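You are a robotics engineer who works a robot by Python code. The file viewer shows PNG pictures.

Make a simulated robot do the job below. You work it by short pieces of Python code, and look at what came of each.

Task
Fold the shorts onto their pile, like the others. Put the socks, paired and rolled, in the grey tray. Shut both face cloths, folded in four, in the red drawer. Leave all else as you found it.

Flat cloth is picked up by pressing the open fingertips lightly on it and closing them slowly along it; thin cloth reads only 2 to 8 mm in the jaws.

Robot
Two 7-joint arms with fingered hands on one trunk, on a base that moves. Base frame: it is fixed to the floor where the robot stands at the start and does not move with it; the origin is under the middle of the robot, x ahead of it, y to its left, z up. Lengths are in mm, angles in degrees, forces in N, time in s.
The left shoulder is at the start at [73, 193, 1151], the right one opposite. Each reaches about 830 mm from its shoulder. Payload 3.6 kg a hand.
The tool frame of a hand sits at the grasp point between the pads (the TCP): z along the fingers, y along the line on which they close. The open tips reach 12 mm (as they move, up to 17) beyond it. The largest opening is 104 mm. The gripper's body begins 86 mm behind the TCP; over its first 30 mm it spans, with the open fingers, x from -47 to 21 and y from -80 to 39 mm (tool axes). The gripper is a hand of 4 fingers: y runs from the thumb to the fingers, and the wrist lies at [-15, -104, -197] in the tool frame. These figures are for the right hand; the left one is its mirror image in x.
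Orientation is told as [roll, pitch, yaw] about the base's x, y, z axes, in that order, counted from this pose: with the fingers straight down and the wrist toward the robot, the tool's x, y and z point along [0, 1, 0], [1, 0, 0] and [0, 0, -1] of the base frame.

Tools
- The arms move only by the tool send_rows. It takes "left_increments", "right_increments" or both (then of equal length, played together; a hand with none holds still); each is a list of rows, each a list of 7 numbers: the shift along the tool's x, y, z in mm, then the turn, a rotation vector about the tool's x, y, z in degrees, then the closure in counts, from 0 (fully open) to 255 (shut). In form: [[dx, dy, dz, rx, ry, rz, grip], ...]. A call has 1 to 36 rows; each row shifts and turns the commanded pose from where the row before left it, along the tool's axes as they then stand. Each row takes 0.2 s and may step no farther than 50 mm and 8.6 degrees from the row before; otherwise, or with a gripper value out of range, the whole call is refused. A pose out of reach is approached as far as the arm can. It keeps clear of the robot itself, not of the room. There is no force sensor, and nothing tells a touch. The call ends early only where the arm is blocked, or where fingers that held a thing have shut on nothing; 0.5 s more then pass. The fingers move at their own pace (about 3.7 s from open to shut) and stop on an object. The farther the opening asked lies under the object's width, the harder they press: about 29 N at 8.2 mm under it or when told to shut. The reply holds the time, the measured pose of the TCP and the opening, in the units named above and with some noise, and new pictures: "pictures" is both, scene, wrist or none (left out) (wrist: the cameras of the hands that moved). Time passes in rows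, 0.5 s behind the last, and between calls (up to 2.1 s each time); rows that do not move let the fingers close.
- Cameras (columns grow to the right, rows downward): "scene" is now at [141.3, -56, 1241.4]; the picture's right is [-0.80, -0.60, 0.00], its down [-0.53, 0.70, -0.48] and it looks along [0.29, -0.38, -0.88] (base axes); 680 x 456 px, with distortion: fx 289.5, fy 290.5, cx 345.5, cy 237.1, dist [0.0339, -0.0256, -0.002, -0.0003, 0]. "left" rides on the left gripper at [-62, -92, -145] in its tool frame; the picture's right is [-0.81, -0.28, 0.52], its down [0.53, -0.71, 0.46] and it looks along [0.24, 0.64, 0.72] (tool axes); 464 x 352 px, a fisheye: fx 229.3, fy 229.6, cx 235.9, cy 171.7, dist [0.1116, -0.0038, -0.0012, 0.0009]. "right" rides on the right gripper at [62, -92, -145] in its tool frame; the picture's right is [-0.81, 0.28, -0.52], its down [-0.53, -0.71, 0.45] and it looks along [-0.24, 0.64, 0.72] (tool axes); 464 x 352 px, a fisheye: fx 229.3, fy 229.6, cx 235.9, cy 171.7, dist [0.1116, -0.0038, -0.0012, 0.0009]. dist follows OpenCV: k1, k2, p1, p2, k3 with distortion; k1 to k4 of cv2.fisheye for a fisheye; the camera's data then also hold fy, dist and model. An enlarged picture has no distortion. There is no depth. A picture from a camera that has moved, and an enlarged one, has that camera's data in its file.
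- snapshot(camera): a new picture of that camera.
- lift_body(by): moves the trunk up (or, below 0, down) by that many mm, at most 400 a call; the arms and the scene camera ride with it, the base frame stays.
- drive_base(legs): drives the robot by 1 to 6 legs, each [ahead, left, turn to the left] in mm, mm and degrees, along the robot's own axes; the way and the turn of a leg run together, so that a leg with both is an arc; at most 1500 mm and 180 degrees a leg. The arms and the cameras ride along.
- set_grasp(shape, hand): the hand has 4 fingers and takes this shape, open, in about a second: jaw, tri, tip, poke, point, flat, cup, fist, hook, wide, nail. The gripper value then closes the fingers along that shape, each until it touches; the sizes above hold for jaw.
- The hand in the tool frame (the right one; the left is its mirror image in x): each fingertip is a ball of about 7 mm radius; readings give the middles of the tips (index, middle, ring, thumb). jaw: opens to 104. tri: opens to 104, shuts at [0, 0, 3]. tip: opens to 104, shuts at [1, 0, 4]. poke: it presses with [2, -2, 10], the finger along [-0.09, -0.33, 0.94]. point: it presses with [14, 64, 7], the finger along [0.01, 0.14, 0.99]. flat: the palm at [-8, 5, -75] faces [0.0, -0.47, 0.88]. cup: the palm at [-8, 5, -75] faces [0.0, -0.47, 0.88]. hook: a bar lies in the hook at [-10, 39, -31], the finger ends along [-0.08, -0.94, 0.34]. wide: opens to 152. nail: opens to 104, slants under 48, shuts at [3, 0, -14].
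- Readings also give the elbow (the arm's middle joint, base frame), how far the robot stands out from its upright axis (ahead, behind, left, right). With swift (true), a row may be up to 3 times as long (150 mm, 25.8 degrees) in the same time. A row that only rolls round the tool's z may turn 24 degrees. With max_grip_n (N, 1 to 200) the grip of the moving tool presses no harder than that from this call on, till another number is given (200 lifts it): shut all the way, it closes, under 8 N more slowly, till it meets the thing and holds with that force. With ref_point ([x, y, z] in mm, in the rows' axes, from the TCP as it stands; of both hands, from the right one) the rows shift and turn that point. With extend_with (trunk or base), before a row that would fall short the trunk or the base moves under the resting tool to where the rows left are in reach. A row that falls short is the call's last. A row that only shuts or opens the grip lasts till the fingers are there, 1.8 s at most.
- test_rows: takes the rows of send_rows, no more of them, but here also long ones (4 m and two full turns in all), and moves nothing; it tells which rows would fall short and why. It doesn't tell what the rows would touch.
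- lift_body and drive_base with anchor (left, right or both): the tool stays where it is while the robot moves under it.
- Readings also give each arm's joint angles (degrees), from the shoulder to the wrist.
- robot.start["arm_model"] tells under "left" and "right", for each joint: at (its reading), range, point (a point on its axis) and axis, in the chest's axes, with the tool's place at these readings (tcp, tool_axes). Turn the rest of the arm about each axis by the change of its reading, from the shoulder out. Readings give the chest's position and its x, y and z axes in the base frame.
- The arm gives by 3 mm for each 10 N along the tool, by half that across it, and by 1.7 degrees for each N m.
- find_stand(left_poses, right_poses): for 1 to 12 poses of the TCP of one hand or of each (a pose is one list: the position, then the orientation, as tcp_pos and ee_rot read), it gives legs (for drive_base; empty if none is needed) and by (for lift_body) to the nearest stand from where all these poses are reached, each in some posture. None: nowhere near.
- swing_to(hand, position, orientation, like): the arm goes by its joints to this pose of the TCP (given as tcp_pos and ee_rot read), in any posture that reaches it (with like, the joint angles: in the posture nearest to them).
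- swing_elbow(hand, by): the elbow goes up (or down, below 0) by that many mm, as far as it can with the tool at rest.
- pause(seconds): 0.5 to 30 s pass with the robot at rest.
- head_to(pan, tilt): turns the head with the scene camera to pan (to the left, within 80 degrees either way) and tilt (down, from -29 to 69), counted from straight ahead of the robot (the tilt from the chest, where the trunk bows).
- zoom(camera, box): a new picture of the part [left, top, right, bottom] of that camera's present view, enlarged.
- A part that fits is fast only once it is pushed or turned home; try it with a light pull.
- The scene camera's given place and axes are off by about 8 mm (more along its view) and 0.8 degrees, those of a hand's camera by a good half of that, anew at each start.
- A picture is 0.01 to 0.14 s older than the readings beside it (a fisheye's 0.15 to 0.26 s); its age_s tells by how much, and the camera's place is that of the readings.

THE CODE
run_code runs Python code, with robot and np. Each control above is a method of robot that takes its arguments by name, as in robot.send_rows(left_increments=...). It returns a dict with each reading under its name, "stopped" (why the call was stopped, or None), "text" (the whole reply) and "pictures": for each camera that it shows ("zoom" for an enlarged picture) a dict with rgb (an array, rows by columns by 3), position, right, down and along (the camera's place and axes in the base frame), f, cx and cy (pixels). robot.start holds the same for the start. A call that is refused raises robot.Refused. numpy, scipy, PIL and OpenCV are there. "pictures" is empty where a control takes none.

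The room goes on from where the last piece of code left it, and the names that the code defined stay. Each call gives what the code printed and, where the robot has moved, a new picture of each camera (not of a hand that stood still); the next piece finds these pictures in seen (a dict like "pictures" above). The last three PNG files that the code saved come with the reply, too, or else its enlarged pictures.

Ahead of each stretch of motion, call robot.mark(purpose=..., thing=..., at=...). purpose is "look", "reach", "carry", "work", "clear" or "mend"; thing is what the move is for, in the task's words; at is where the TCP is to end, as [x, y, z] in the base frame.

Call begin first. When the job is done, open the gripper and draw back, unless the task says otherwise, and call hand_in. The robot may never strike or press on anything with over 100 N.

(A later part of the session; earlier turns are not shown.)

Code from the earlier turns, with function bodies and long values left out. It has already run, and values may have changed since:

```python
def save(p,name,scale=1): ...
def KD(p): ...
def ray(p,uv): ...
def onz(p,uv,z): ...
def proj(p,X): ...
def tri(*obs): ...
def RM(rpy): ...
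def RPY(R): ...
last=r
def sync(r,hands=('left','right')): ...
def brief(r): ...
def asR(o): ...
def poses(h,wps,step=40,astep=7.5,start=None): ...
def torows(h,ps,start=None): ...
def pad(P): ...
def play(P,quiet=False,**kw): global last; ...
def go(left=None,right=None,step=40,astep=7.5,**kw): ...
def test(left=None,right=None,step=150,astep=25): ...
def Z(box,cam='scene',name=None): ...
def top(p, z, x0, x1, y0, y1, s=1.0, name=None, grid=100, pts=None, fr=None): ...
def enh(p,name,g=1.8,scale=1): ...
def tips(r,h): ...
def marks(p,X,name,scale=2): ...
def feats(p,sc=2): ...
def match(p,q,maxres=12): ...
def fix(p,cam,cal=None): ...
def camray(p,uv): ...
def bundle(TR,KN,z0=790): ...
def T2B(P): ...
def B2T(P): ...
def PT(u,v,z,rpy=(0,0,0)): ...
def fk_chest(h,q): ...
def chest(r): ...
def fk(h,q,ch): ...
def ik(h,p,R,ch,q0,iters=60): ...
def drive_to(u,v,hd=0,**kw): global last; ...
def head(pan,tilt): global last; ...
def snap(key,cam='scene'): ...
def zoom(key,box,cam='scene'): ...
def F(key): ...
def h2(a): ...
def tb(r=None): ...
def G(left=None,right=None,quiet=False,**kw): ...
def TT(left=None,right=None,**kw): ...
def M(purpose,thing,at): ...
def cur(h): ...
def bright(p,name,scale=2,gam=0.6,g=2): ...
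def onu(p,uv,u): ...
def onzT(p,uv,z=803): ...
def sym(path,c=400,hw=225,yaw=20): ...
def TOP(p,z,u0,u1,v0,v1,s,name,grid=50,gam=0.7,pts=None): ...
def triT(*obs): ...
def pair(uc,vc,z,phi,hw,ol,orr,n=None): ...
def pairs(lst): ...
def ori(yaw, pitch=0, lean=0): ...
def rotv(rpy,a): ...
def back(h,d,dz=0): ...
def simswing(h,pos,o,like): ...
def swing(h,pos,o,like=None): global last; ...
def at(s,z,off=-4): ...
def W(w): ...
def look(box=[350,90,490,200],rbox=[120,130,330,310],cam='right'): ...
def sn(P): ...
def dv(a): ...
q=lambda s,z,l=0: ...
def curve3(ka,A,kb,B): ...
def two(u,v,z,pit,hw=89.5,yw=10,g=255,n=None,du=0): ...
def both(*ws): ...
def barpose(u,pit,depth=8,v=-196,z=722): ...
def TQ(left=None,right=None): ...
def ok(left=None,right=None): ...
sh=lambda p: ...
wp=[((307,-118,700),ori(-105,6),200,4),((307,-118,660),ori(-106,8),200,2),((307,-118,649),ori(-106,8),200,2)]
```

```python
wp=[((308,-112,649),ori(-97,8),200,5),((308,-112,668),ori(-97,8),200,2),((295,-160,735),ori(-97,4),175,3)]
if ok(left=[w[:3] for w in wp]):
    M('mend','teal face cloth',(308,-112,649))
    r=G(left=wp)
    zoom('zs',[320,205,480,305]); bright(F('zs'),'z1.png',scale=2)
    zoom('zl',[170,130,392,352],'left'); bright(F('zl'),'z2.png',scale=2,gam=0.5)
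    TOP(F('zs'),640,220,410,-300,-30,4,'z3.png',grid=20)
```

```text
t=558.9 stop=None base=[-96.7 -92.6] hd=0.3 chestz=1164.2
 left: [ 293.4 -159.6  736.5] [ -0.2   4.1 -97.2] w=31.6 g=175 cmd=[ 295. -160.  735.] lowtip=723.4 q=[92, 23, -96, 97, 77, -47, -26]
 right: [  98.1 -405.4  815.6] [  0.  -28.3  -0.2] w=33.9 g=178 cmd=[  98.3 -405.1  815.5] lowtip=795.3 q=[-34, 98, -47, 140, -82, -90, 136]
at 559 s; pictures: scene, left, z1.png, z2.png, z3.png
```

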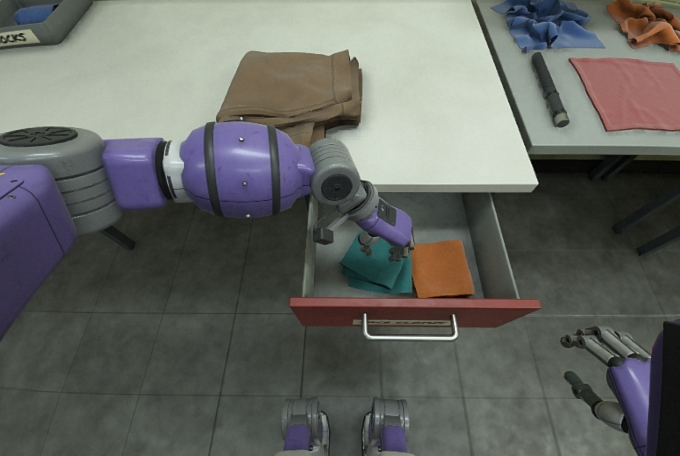

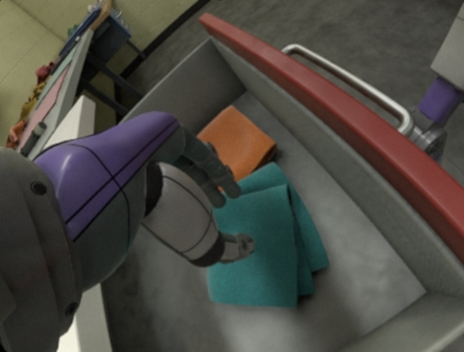

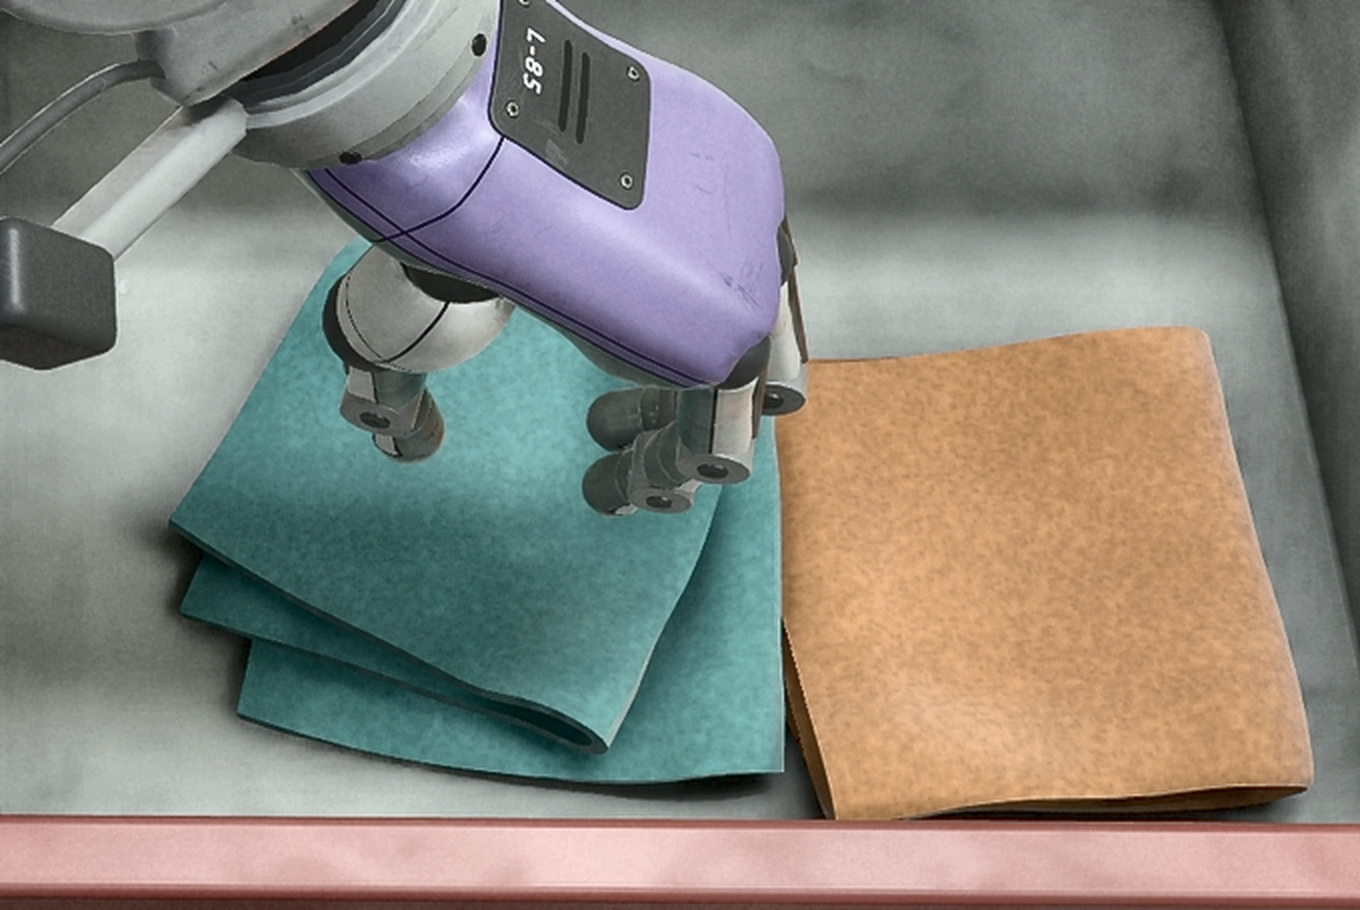

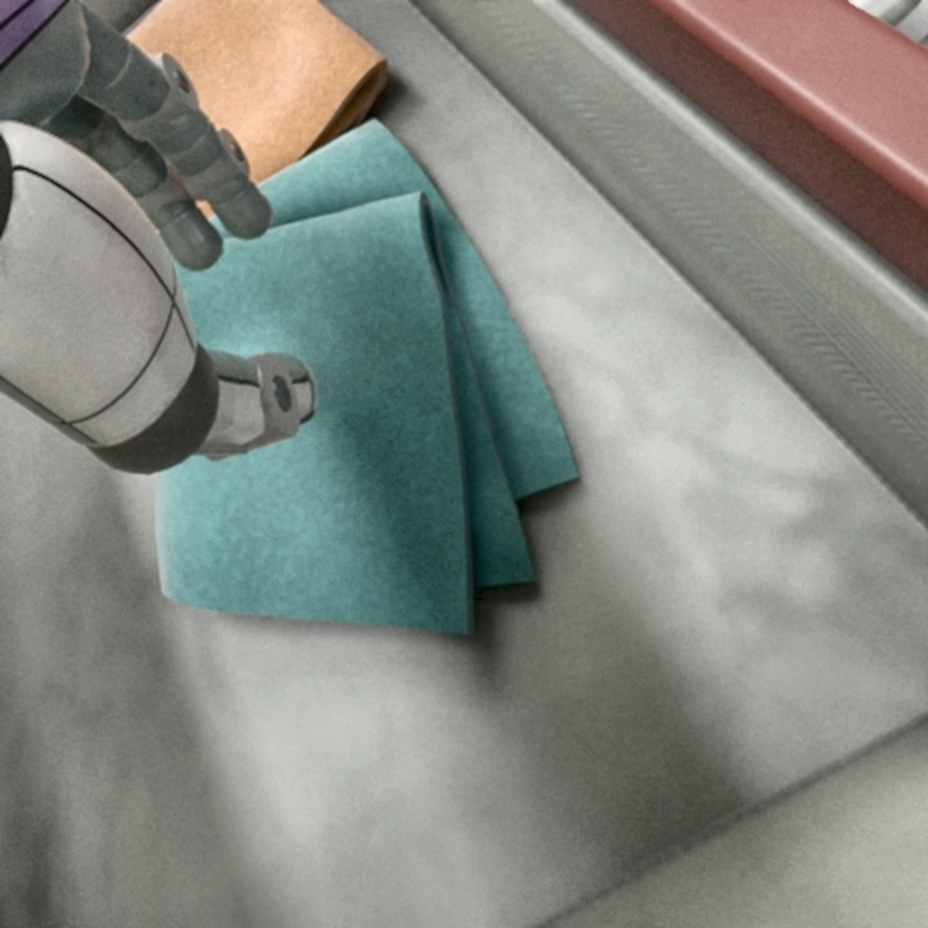

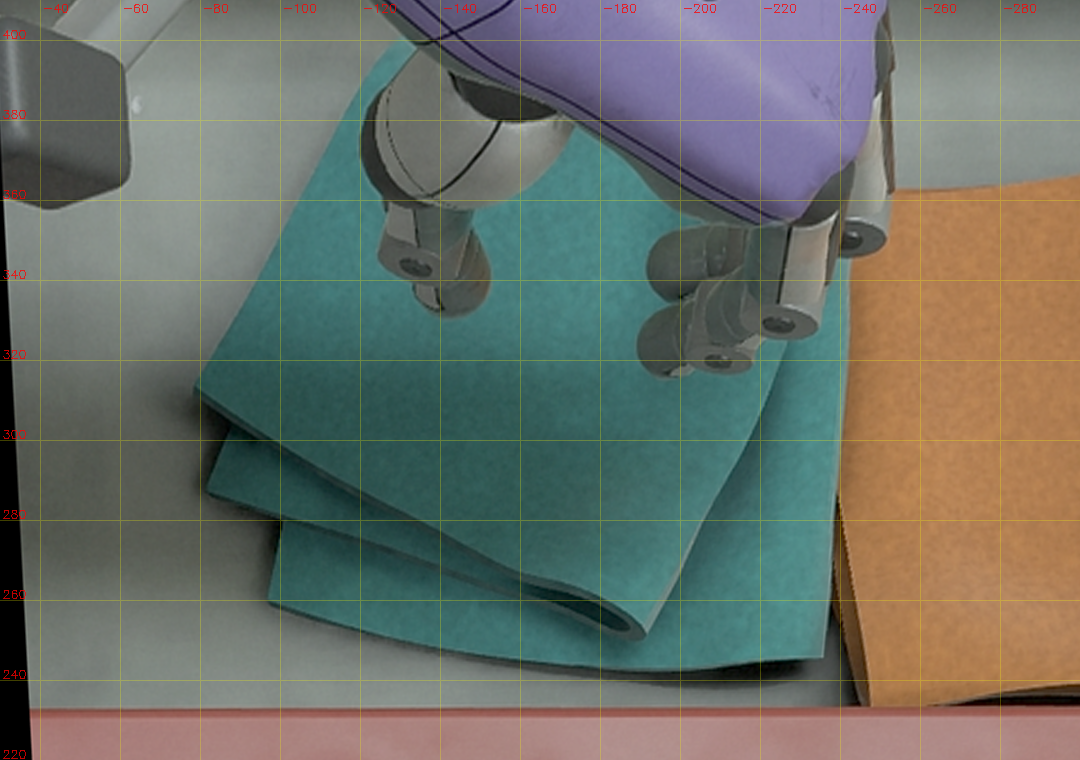

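```python
for nm,a,b in [('top loop end',(607,745),(423,194)),('lower loop end',(783,768),(375,118)),('L1',(170,521),(470,632)),('L2',(181,612),(536,581)),('L3',(238,716),(579,477))]:
    print(nm,end=' '); triT(('zs',h2(a)),('zl',h2(b)))
zoom('zs2',[360,258,425,300]); bright(F('zs2'),'z1.png',scale=2,gam=0.5)
zoom('zl2',[215,150,320,255],'left'); bright(F('zl2'),'z2.png',scale=2,gam=0.5)
print(last['left_fingertips'])
```

```text
top loop end [ 246.8 -189.3  663.8] [2.6, 2.6]
lower loop end [ 244.2 -233.8  652.5] [1.6, 1.6]
L1 [310.6 -81.6 650.1] [3.1, 3.1]
L2 [291.7 -84.4 631.2] [2.8, 2.8]
L3 [ 263.8 -100.   630.1] [3.1, 3.1]
[[-6.0, 22.8, 4.5], [10.6, 22.6, 4.3], [27.8, 24.1, 0.0], [-0.2, -23.7, 2.0]]
at 559 s; pictures: z1.png, z2.png
```

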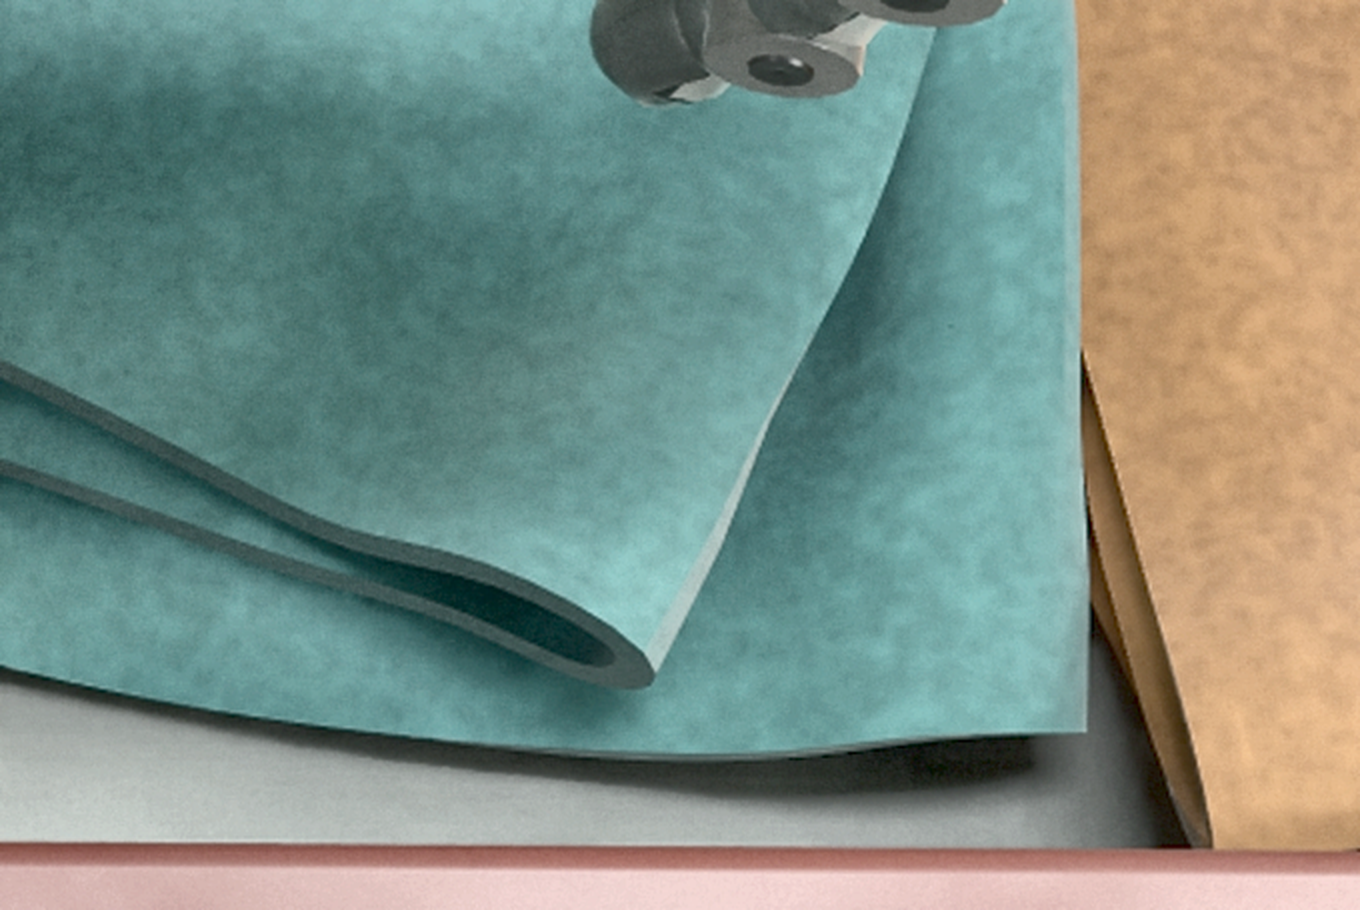

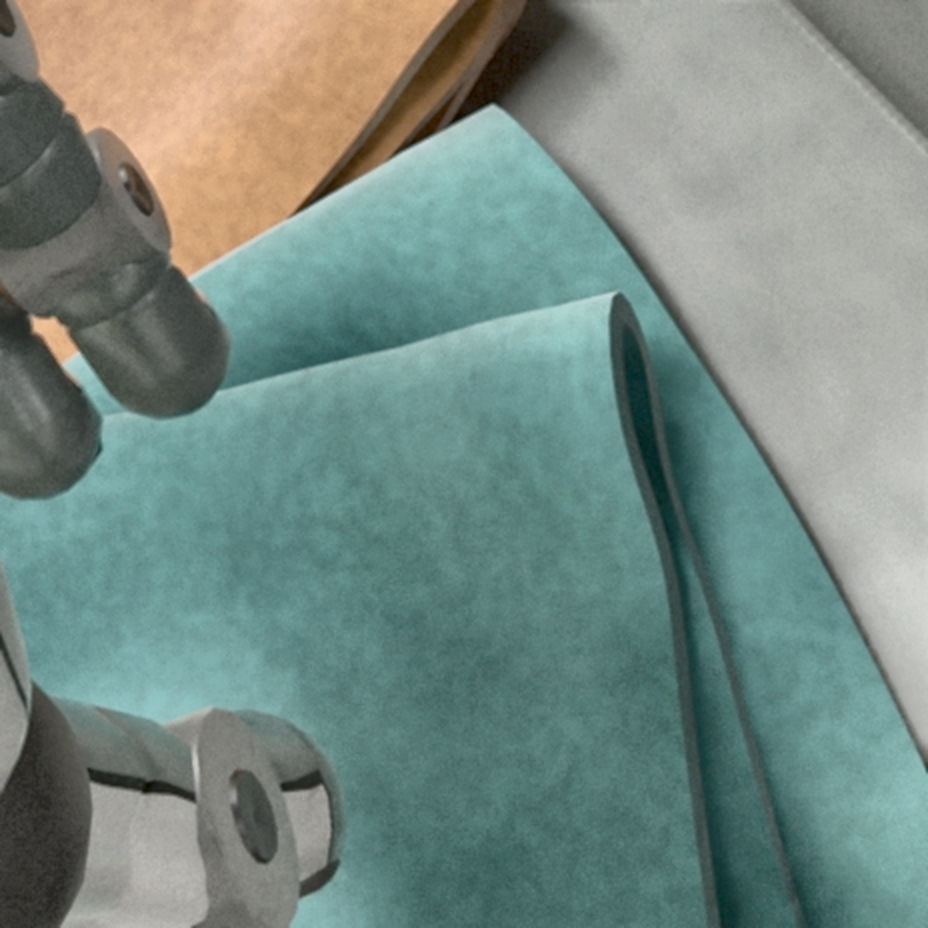

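```python
nn=np.array([np.cos(np.radians(-115)),np.sin(np.radians(-115)),0])
e=np.array([263,-197.5,0])
p0=e-11.5*nn+[0,0,654]; p1=e-7*nn+[0,0,654]
wp=[(tuple(p0+[0,0,25]),ori(-115,-1),175,3),(tuple(p0),ori(-115,-1),175,3),(tuple(p1),ori(-115,-1),255,6),(None,None,255,1),(tuple(p1+[0,-3,22]),ori(-113,0),255,3)]
if ok(left=[w[:3] for w in wp[:3]]+[((252,-226,680),ori(-95,0),255)]):
    M('mend','teal face cloth',p1)
    r=G(left=wp); print(r['left_fingertips'])
    zoom('zs',[330,220,450,305]); bright(F('zs'),'z1.png',scale=2)
    zoom('zl',[150,130,372,352],'left'); bright(F('zl'),'z2.png',scale=2,gam=0.5)
else: print('no')
```

```text
t=564.5 stop=None base=[-96.7 -92.6] hd=0.3 chestz=1163.7
 left: [ 264.3 -192.9  676.6] [   0.1    0.2 -113. ] w=0.0 g=255 cmd=[ 266.  -194.2  676. ] lowtip=664.8 q=[85, 15, -98, 83, 88, -45, -54]
 right: [  98.2 -405.4  815.6] [ -0.  -28.3  -0.1] w=33.9 g=178 cmd=[  98.3 -405.1  815.5] lowtip=795.3 q=[-34, 98, -47, 140, -82, -91, 136]
[[-6.9, 5.5, 4.3], [12.1, 0.3, 2.5], [28.5, 0.2, -0.1], [0.6, -8.1, 4.8]]
at 565 s; pictures: scene, left, z1.png, z2.png
```

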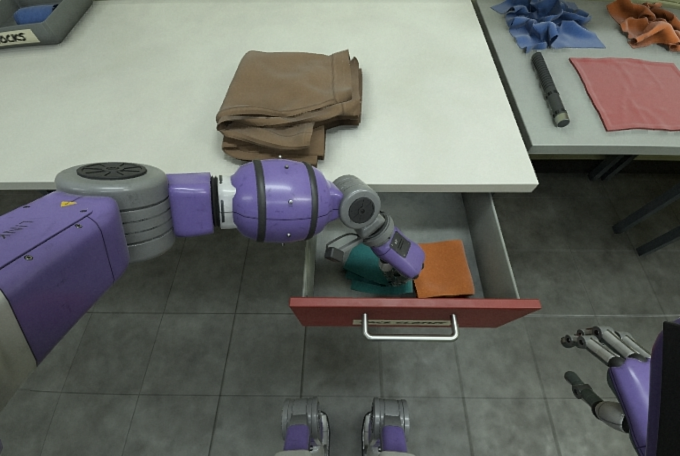

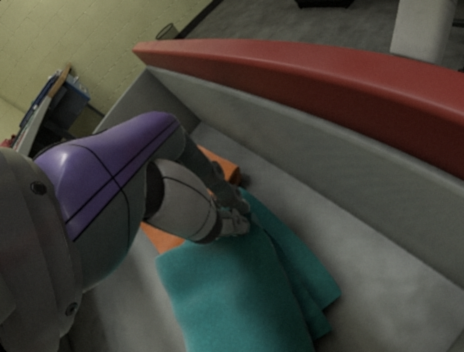

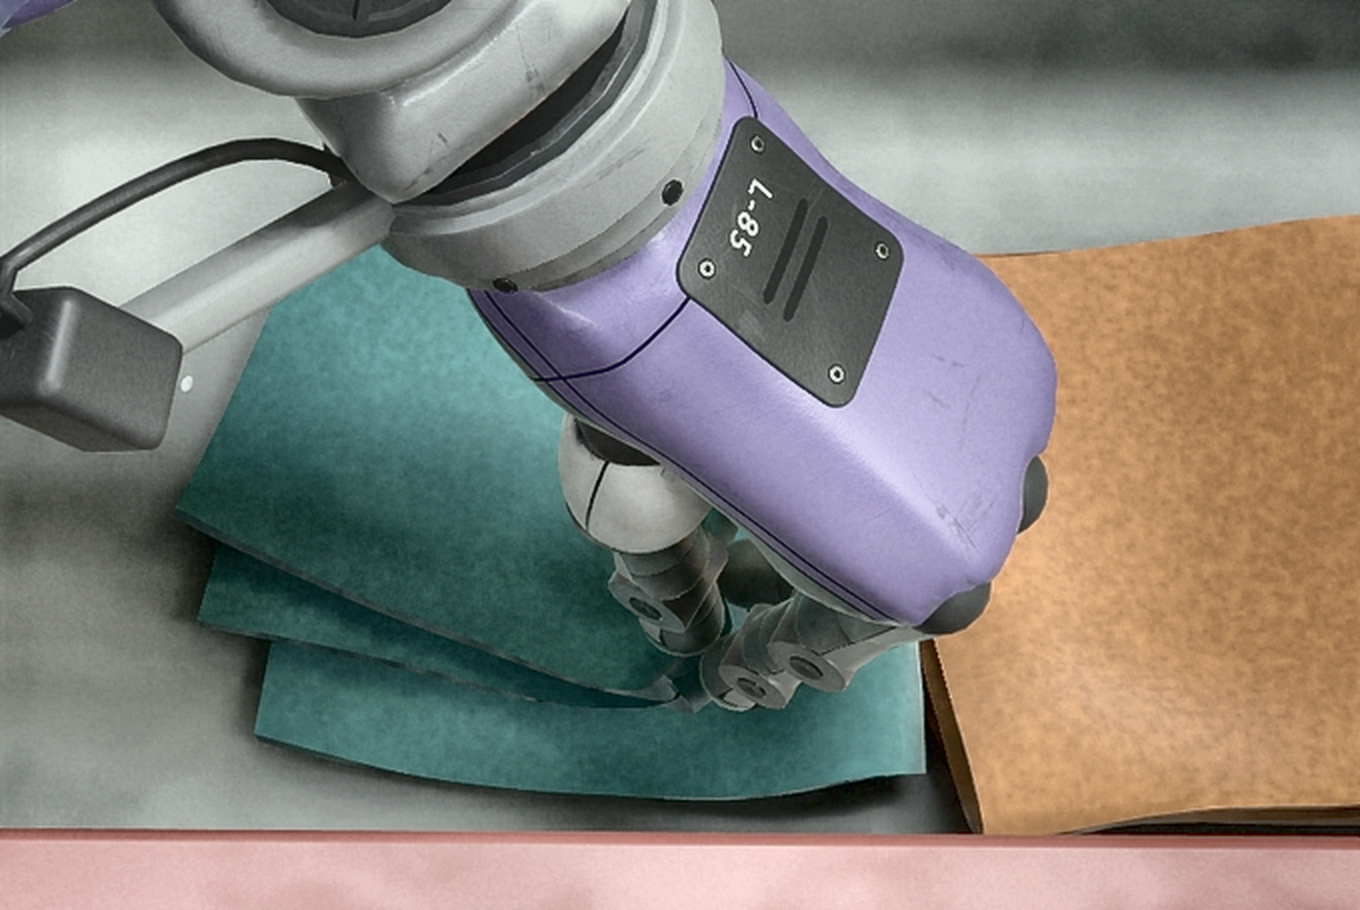

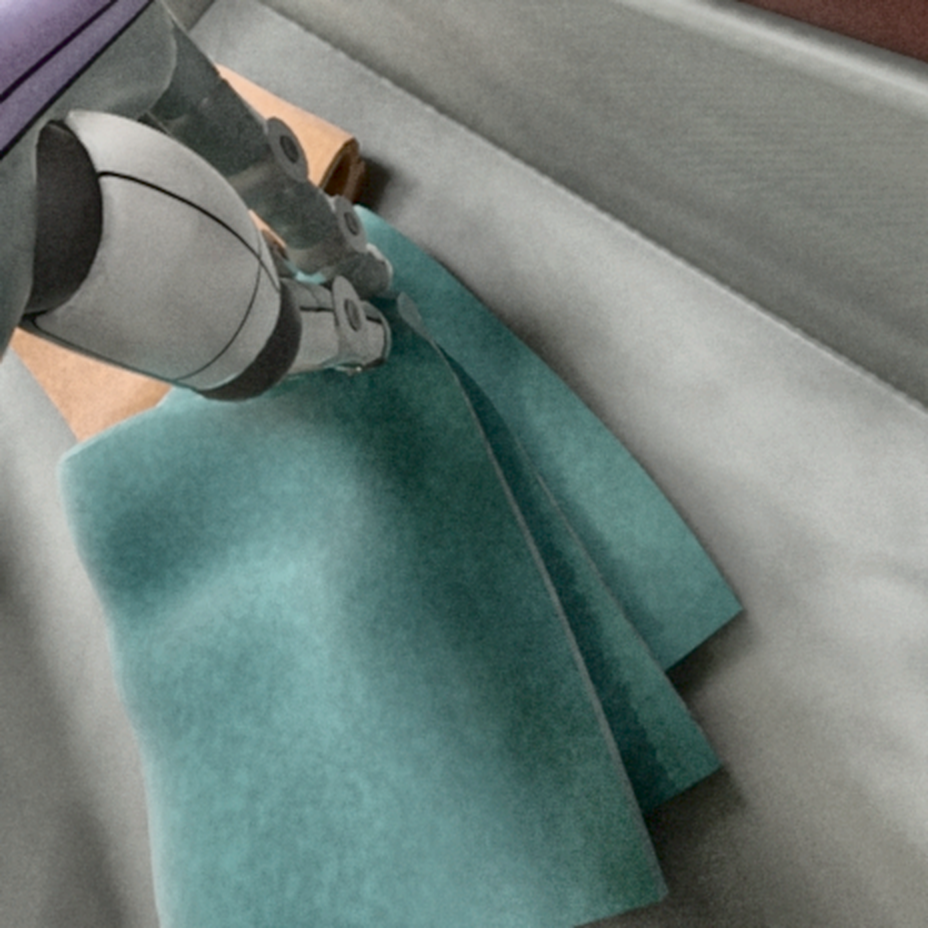

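```python
M('mend','teal face cloth',(251,-226,684))
r=G(left=[((260,-202,694),ori(-109,0),255,2),((251,-226,686),ori(-96,0),255,4)])
zoom('zs',[330,220,450,305]); bright(F('zs'),'z1.png',scale=2)
zoom('zl',[150,130,372,352],'left'); bright(F('zl'),'z2.png',scale=2,gam=0.5)
TOP(F('zs'),635,220,410,-300,-30,4,'z3.png',grid=20)
```

```text
t=566.1 stop=None base=[-96.7 -92.6] hd=0.3 chestz=1164.7
 left: [ 248.6 -225.8  687.3] [ -0.3   0.1 -96.2] w=0.0 g=255 cmd=[ 251. -226.  686.] lowtip=675.5 q=[84, 14, -99, 91, 66, -40, -18]
 right: [  98.2 -405.3  815.6] [  0.  -28.3  -0.2] w=33.9 g=178 cmd=[  98.3 -405.1  815.5] lowtip=795.3 q=[-34, 98, -47, 140, -82, -90, 136]
at 566 s; pictures: scene, left, z1.png, z2.png, z3.png
```

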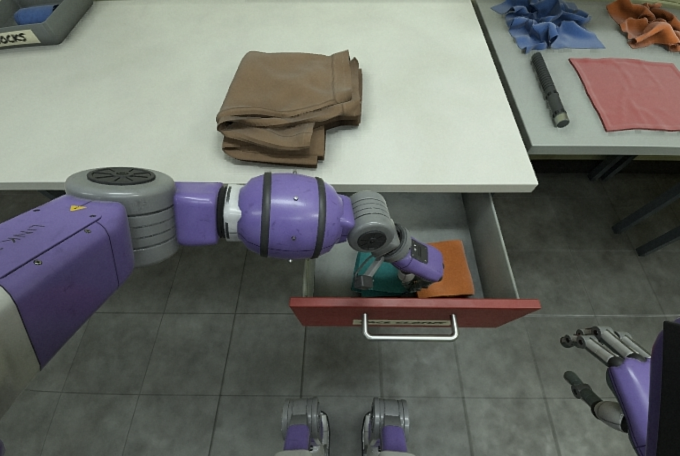

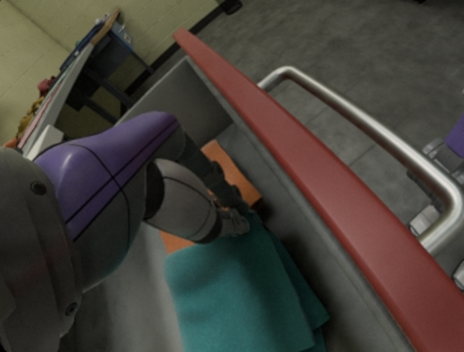

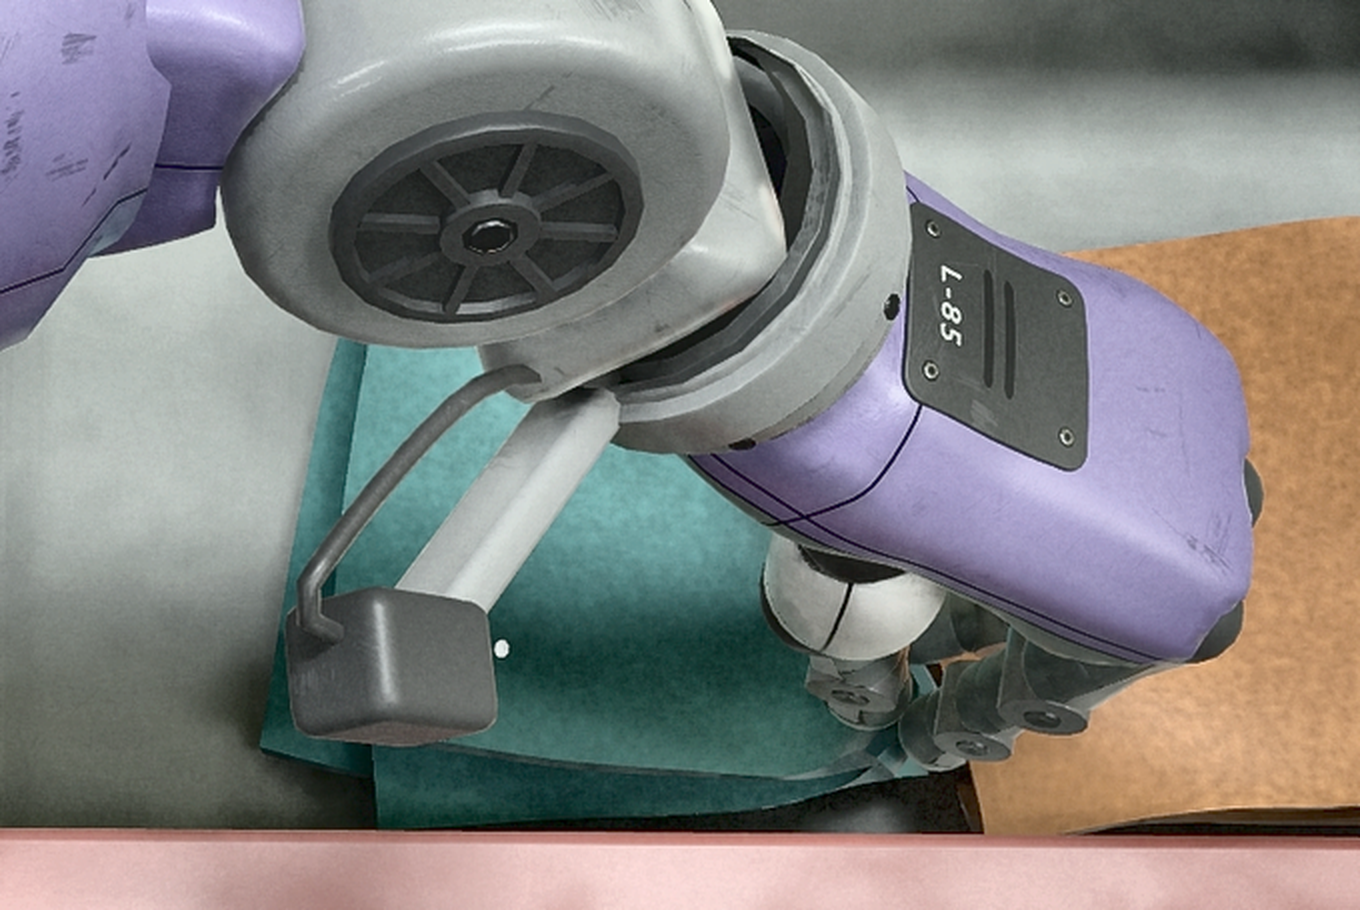

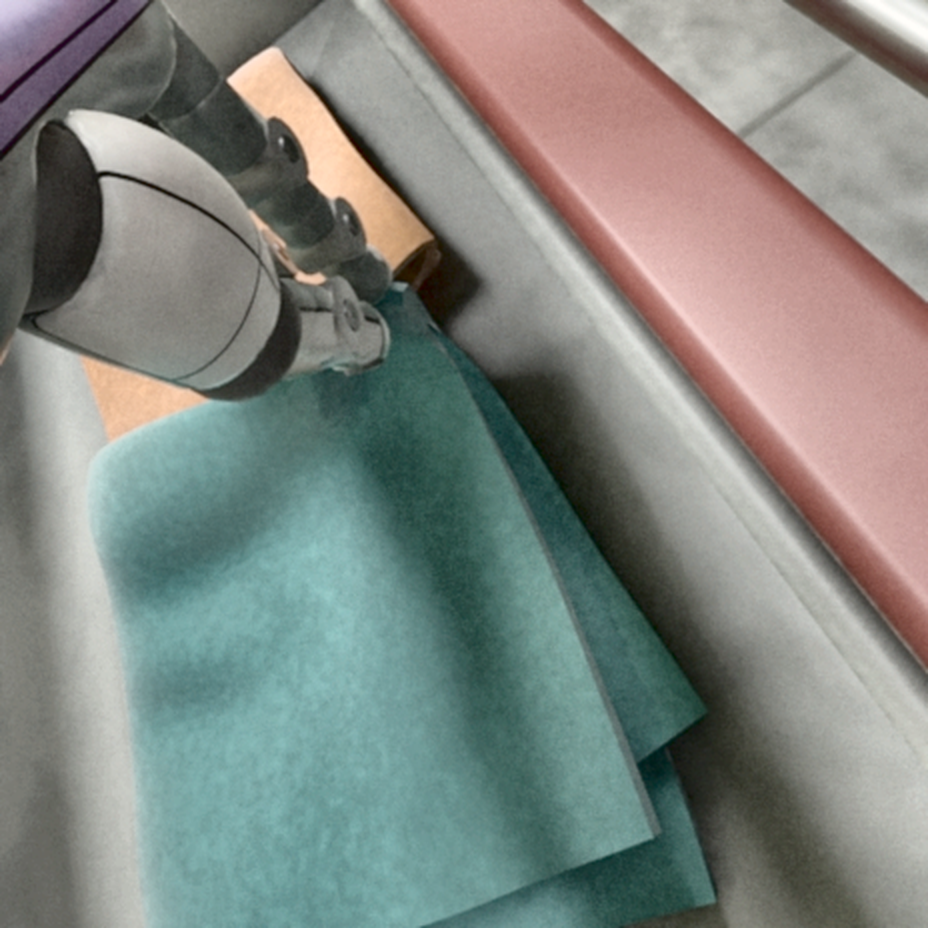

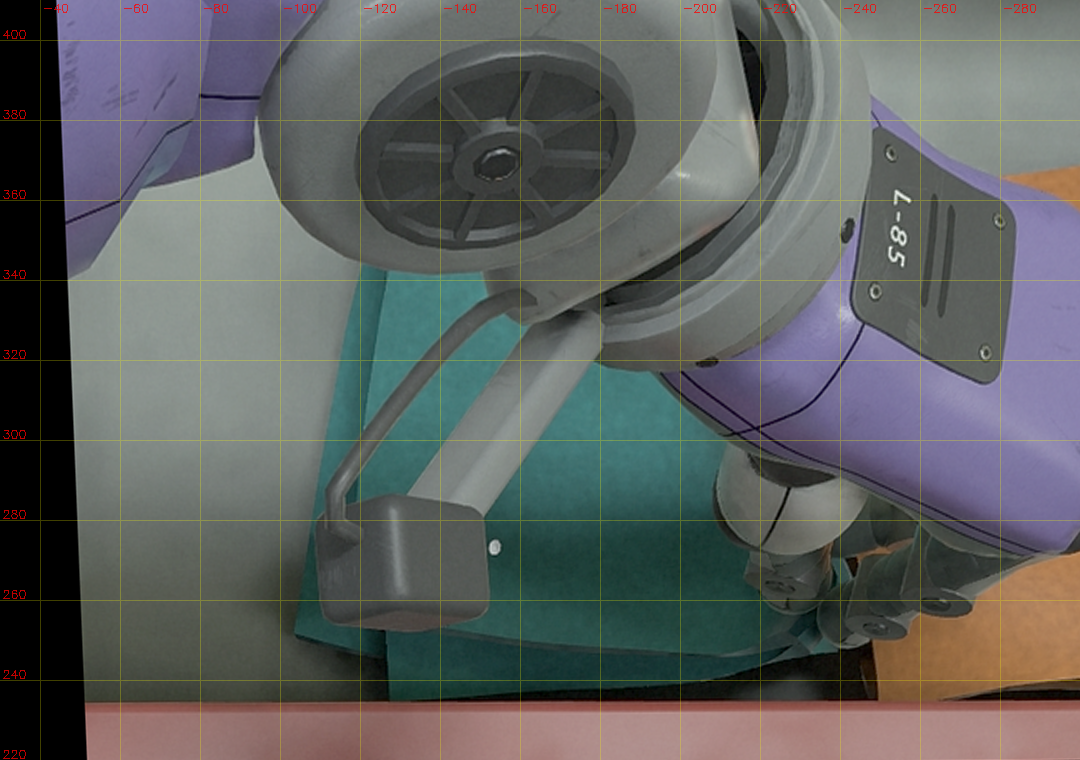

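```python
r=G(left=[((256,-217,668),ori(-101,0),255,3)])
M('clear','teal face cloth',(300,-150,860))
r=G(left=[((256,-217,669),ori(-101,0),190,3),((256,-218,674),ori(-101,0),190,2),((258,-220,715),ori(-100,0),190,2),((300,-150,860),ori(-82,-6),190,5)])
zoom('zs',[330,215,490,305]); bright(F('zs'),'z1.png',scale=2)
zoom('zl',[210,120,400,310],'left'); bright(F('zl'),'z2.png',scale=2,gam=0.5)
TOP(F('zs'),640,220,410,-400,-60,4,'z3.png',grid=20)
```

```text
t=567.1 stop=None base=[-96.7 -92.5] hd=0.3 chestz=1164.7
 left: [ 254.1 -216.6  669.1] [  -0.3   -0.4 -101. ] w=0.0 g=255 cmd=[ 256. -217.  668.] lowtip=657.2 q=[84, 14, -100, 86, 75, -38, -32]
 right: [  98.2 -405.3  815.6] [ -0.1 -28.3  -0.1] w=33.9 g=178 cmd=[  98.3 -405.1  815.5] lowtip=795.3 q=[-34, 98, -47, 140, -82, -90, 136]
t=570.5 stop=None base=[-96.7 -92.5] hd=0.3 chestz=1163.2
 left: [ 298.6 -149.1  861.4] [ -0.3  -6.  -81.9] w=28.1 g=190 cmd=[ 300. -150.  860.] lowtip=849.3 q=[99, 36, -88, 118, 71, -46, 0]
 right: [  98.1 -405.2  815.6] [ -0.  -28.3  -0.1] w=33.9 g=178 cmd=[  98.3 -405.1  815.5] lowtip=795.3 q=[-34, 99, -47, 140, -82, -91, 136]
at 571 s; pictures: scene, left, z1.png, z2.png, z3.png
```

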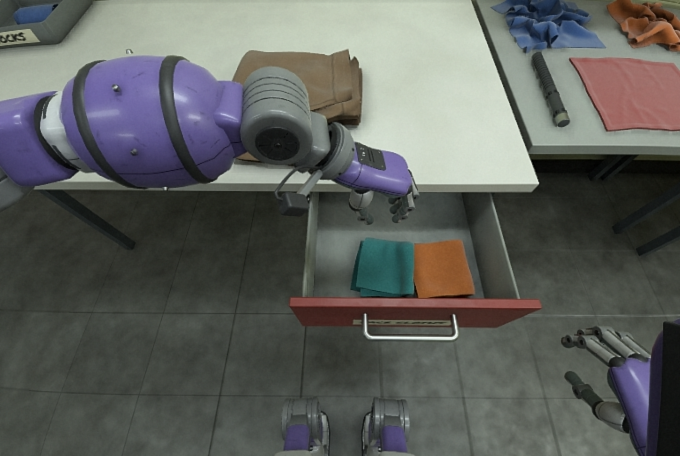

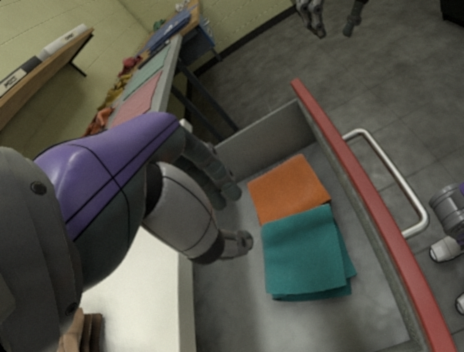

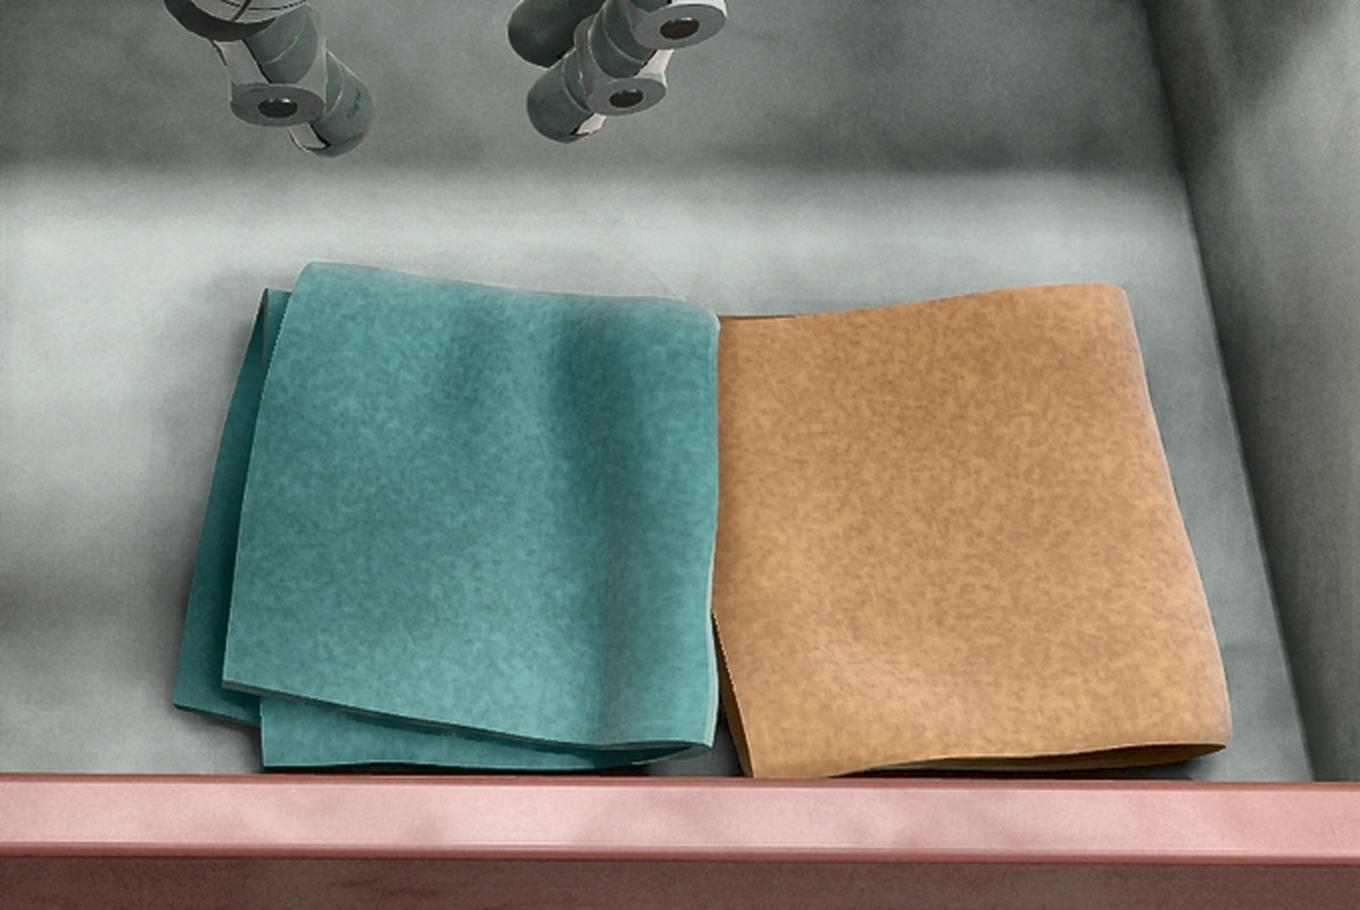

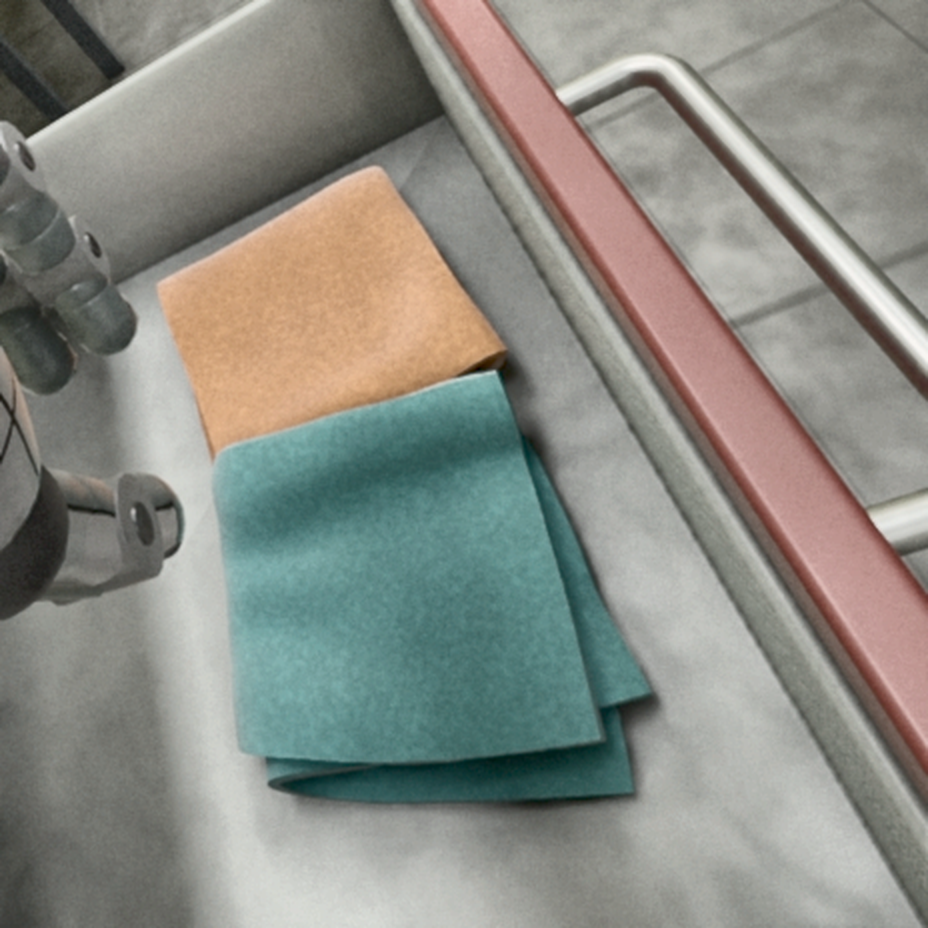

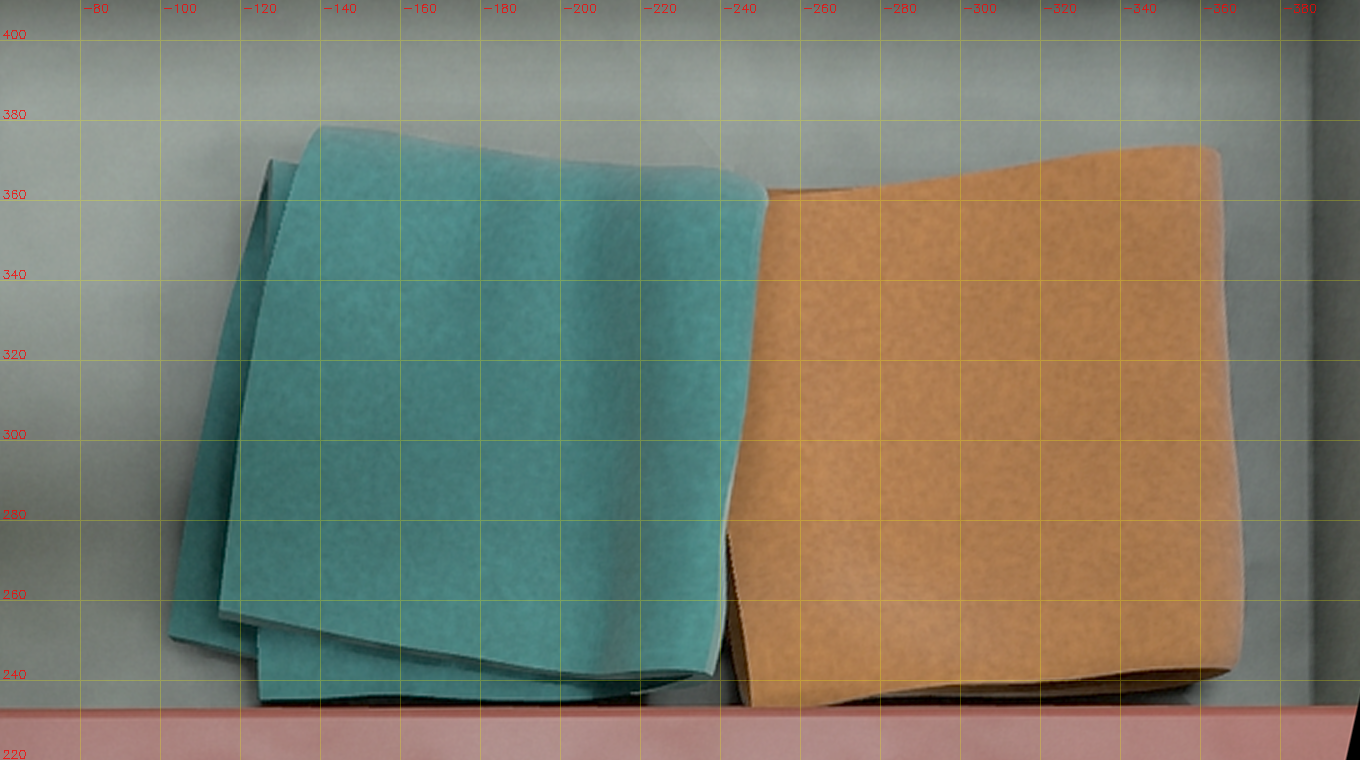

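```python
for nm,a,b in [('closed corner',(717,322),(217,455)),('top loop end',(712,745),(498,372)),('L1',(224,683),(603,742)),('L2',(263,766),(652,693)),('L3',(174,705),(633,792)),('nose end',(308,265),(243,748)),('orange near',(752,775),(506,356)),('orange nose near',(1228,745),(378,168))]:
    print(nm,end=' '); triT(('zs',h2(a)),('zl',h2(b)))
zoom('zl2',[250,240,370,320],'left'); bright(F('zl2'),'z2.png',scale=2,gam=0.5)
```

```text
closed corner [ 359.2 -249.9  651.4] [3.8, 3.8]
top loop end [ 238.2 -235.6  655.8] [1.6, 1.6]
L1 [ 260.7 -115.7  627.9] [0.0, 0.0]
L2 [ 240.4 -126.1  623.1] [0.5, 0.5]
L3 [ 259.8 -102.9  611.7] [0.1, 0.1]
nose end [ 385.2 -141.   628.9] [1.8, 1.8]
orange near [ 233.6 -247.1  644.8] [1.1, 1.1]
orange nose near [ 246.5 -370.6  640.2] [4.0, 4.0]
at 571 s; pictures: z2.png
```

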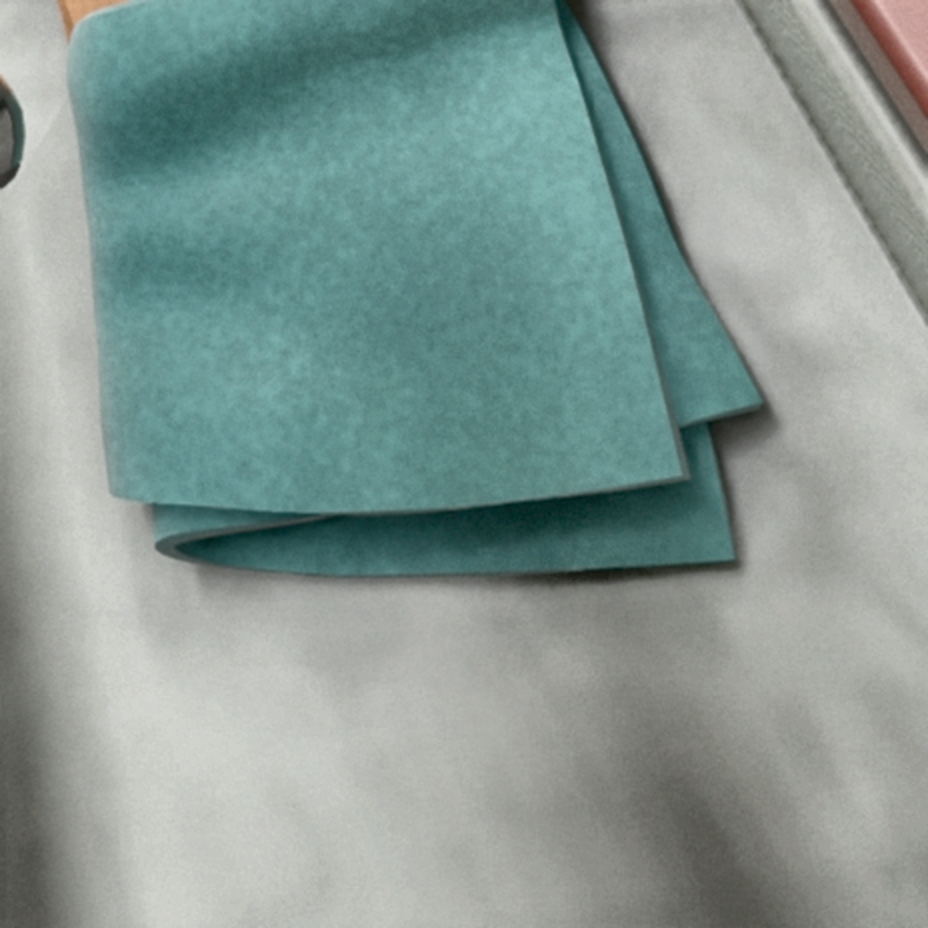

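```python
snap('a'); snap('l','left'); snap('r','right')
zoom('zs',[345,290,485,360]); bright(F('zs'),'z1.png',scale=2)
bright(F('l'),'z2.png',scale=2); bright(F('r'),'z3.png',scale=2)
for vv in (-215,-230):
  for pit in (-40,-33,-25):
    print(vv,pit,ok(right=[((105,-300,790),ori(0,-28),178),((116,vv,750),ori(0,pit),178),(barpose(143,pit,v=vv,z=717),ori(0,pit),178),(barpose(392,-40,v=vv,z=717),ori(0,-40),178)]))
```

```text
-215 -40 False
-215 -33 False
-215 -25 False
-230 -40 False
-230 -33 False
-230 -25 False
at 571 s; pictures: scene, z1.png, z2.png, z3.png
```

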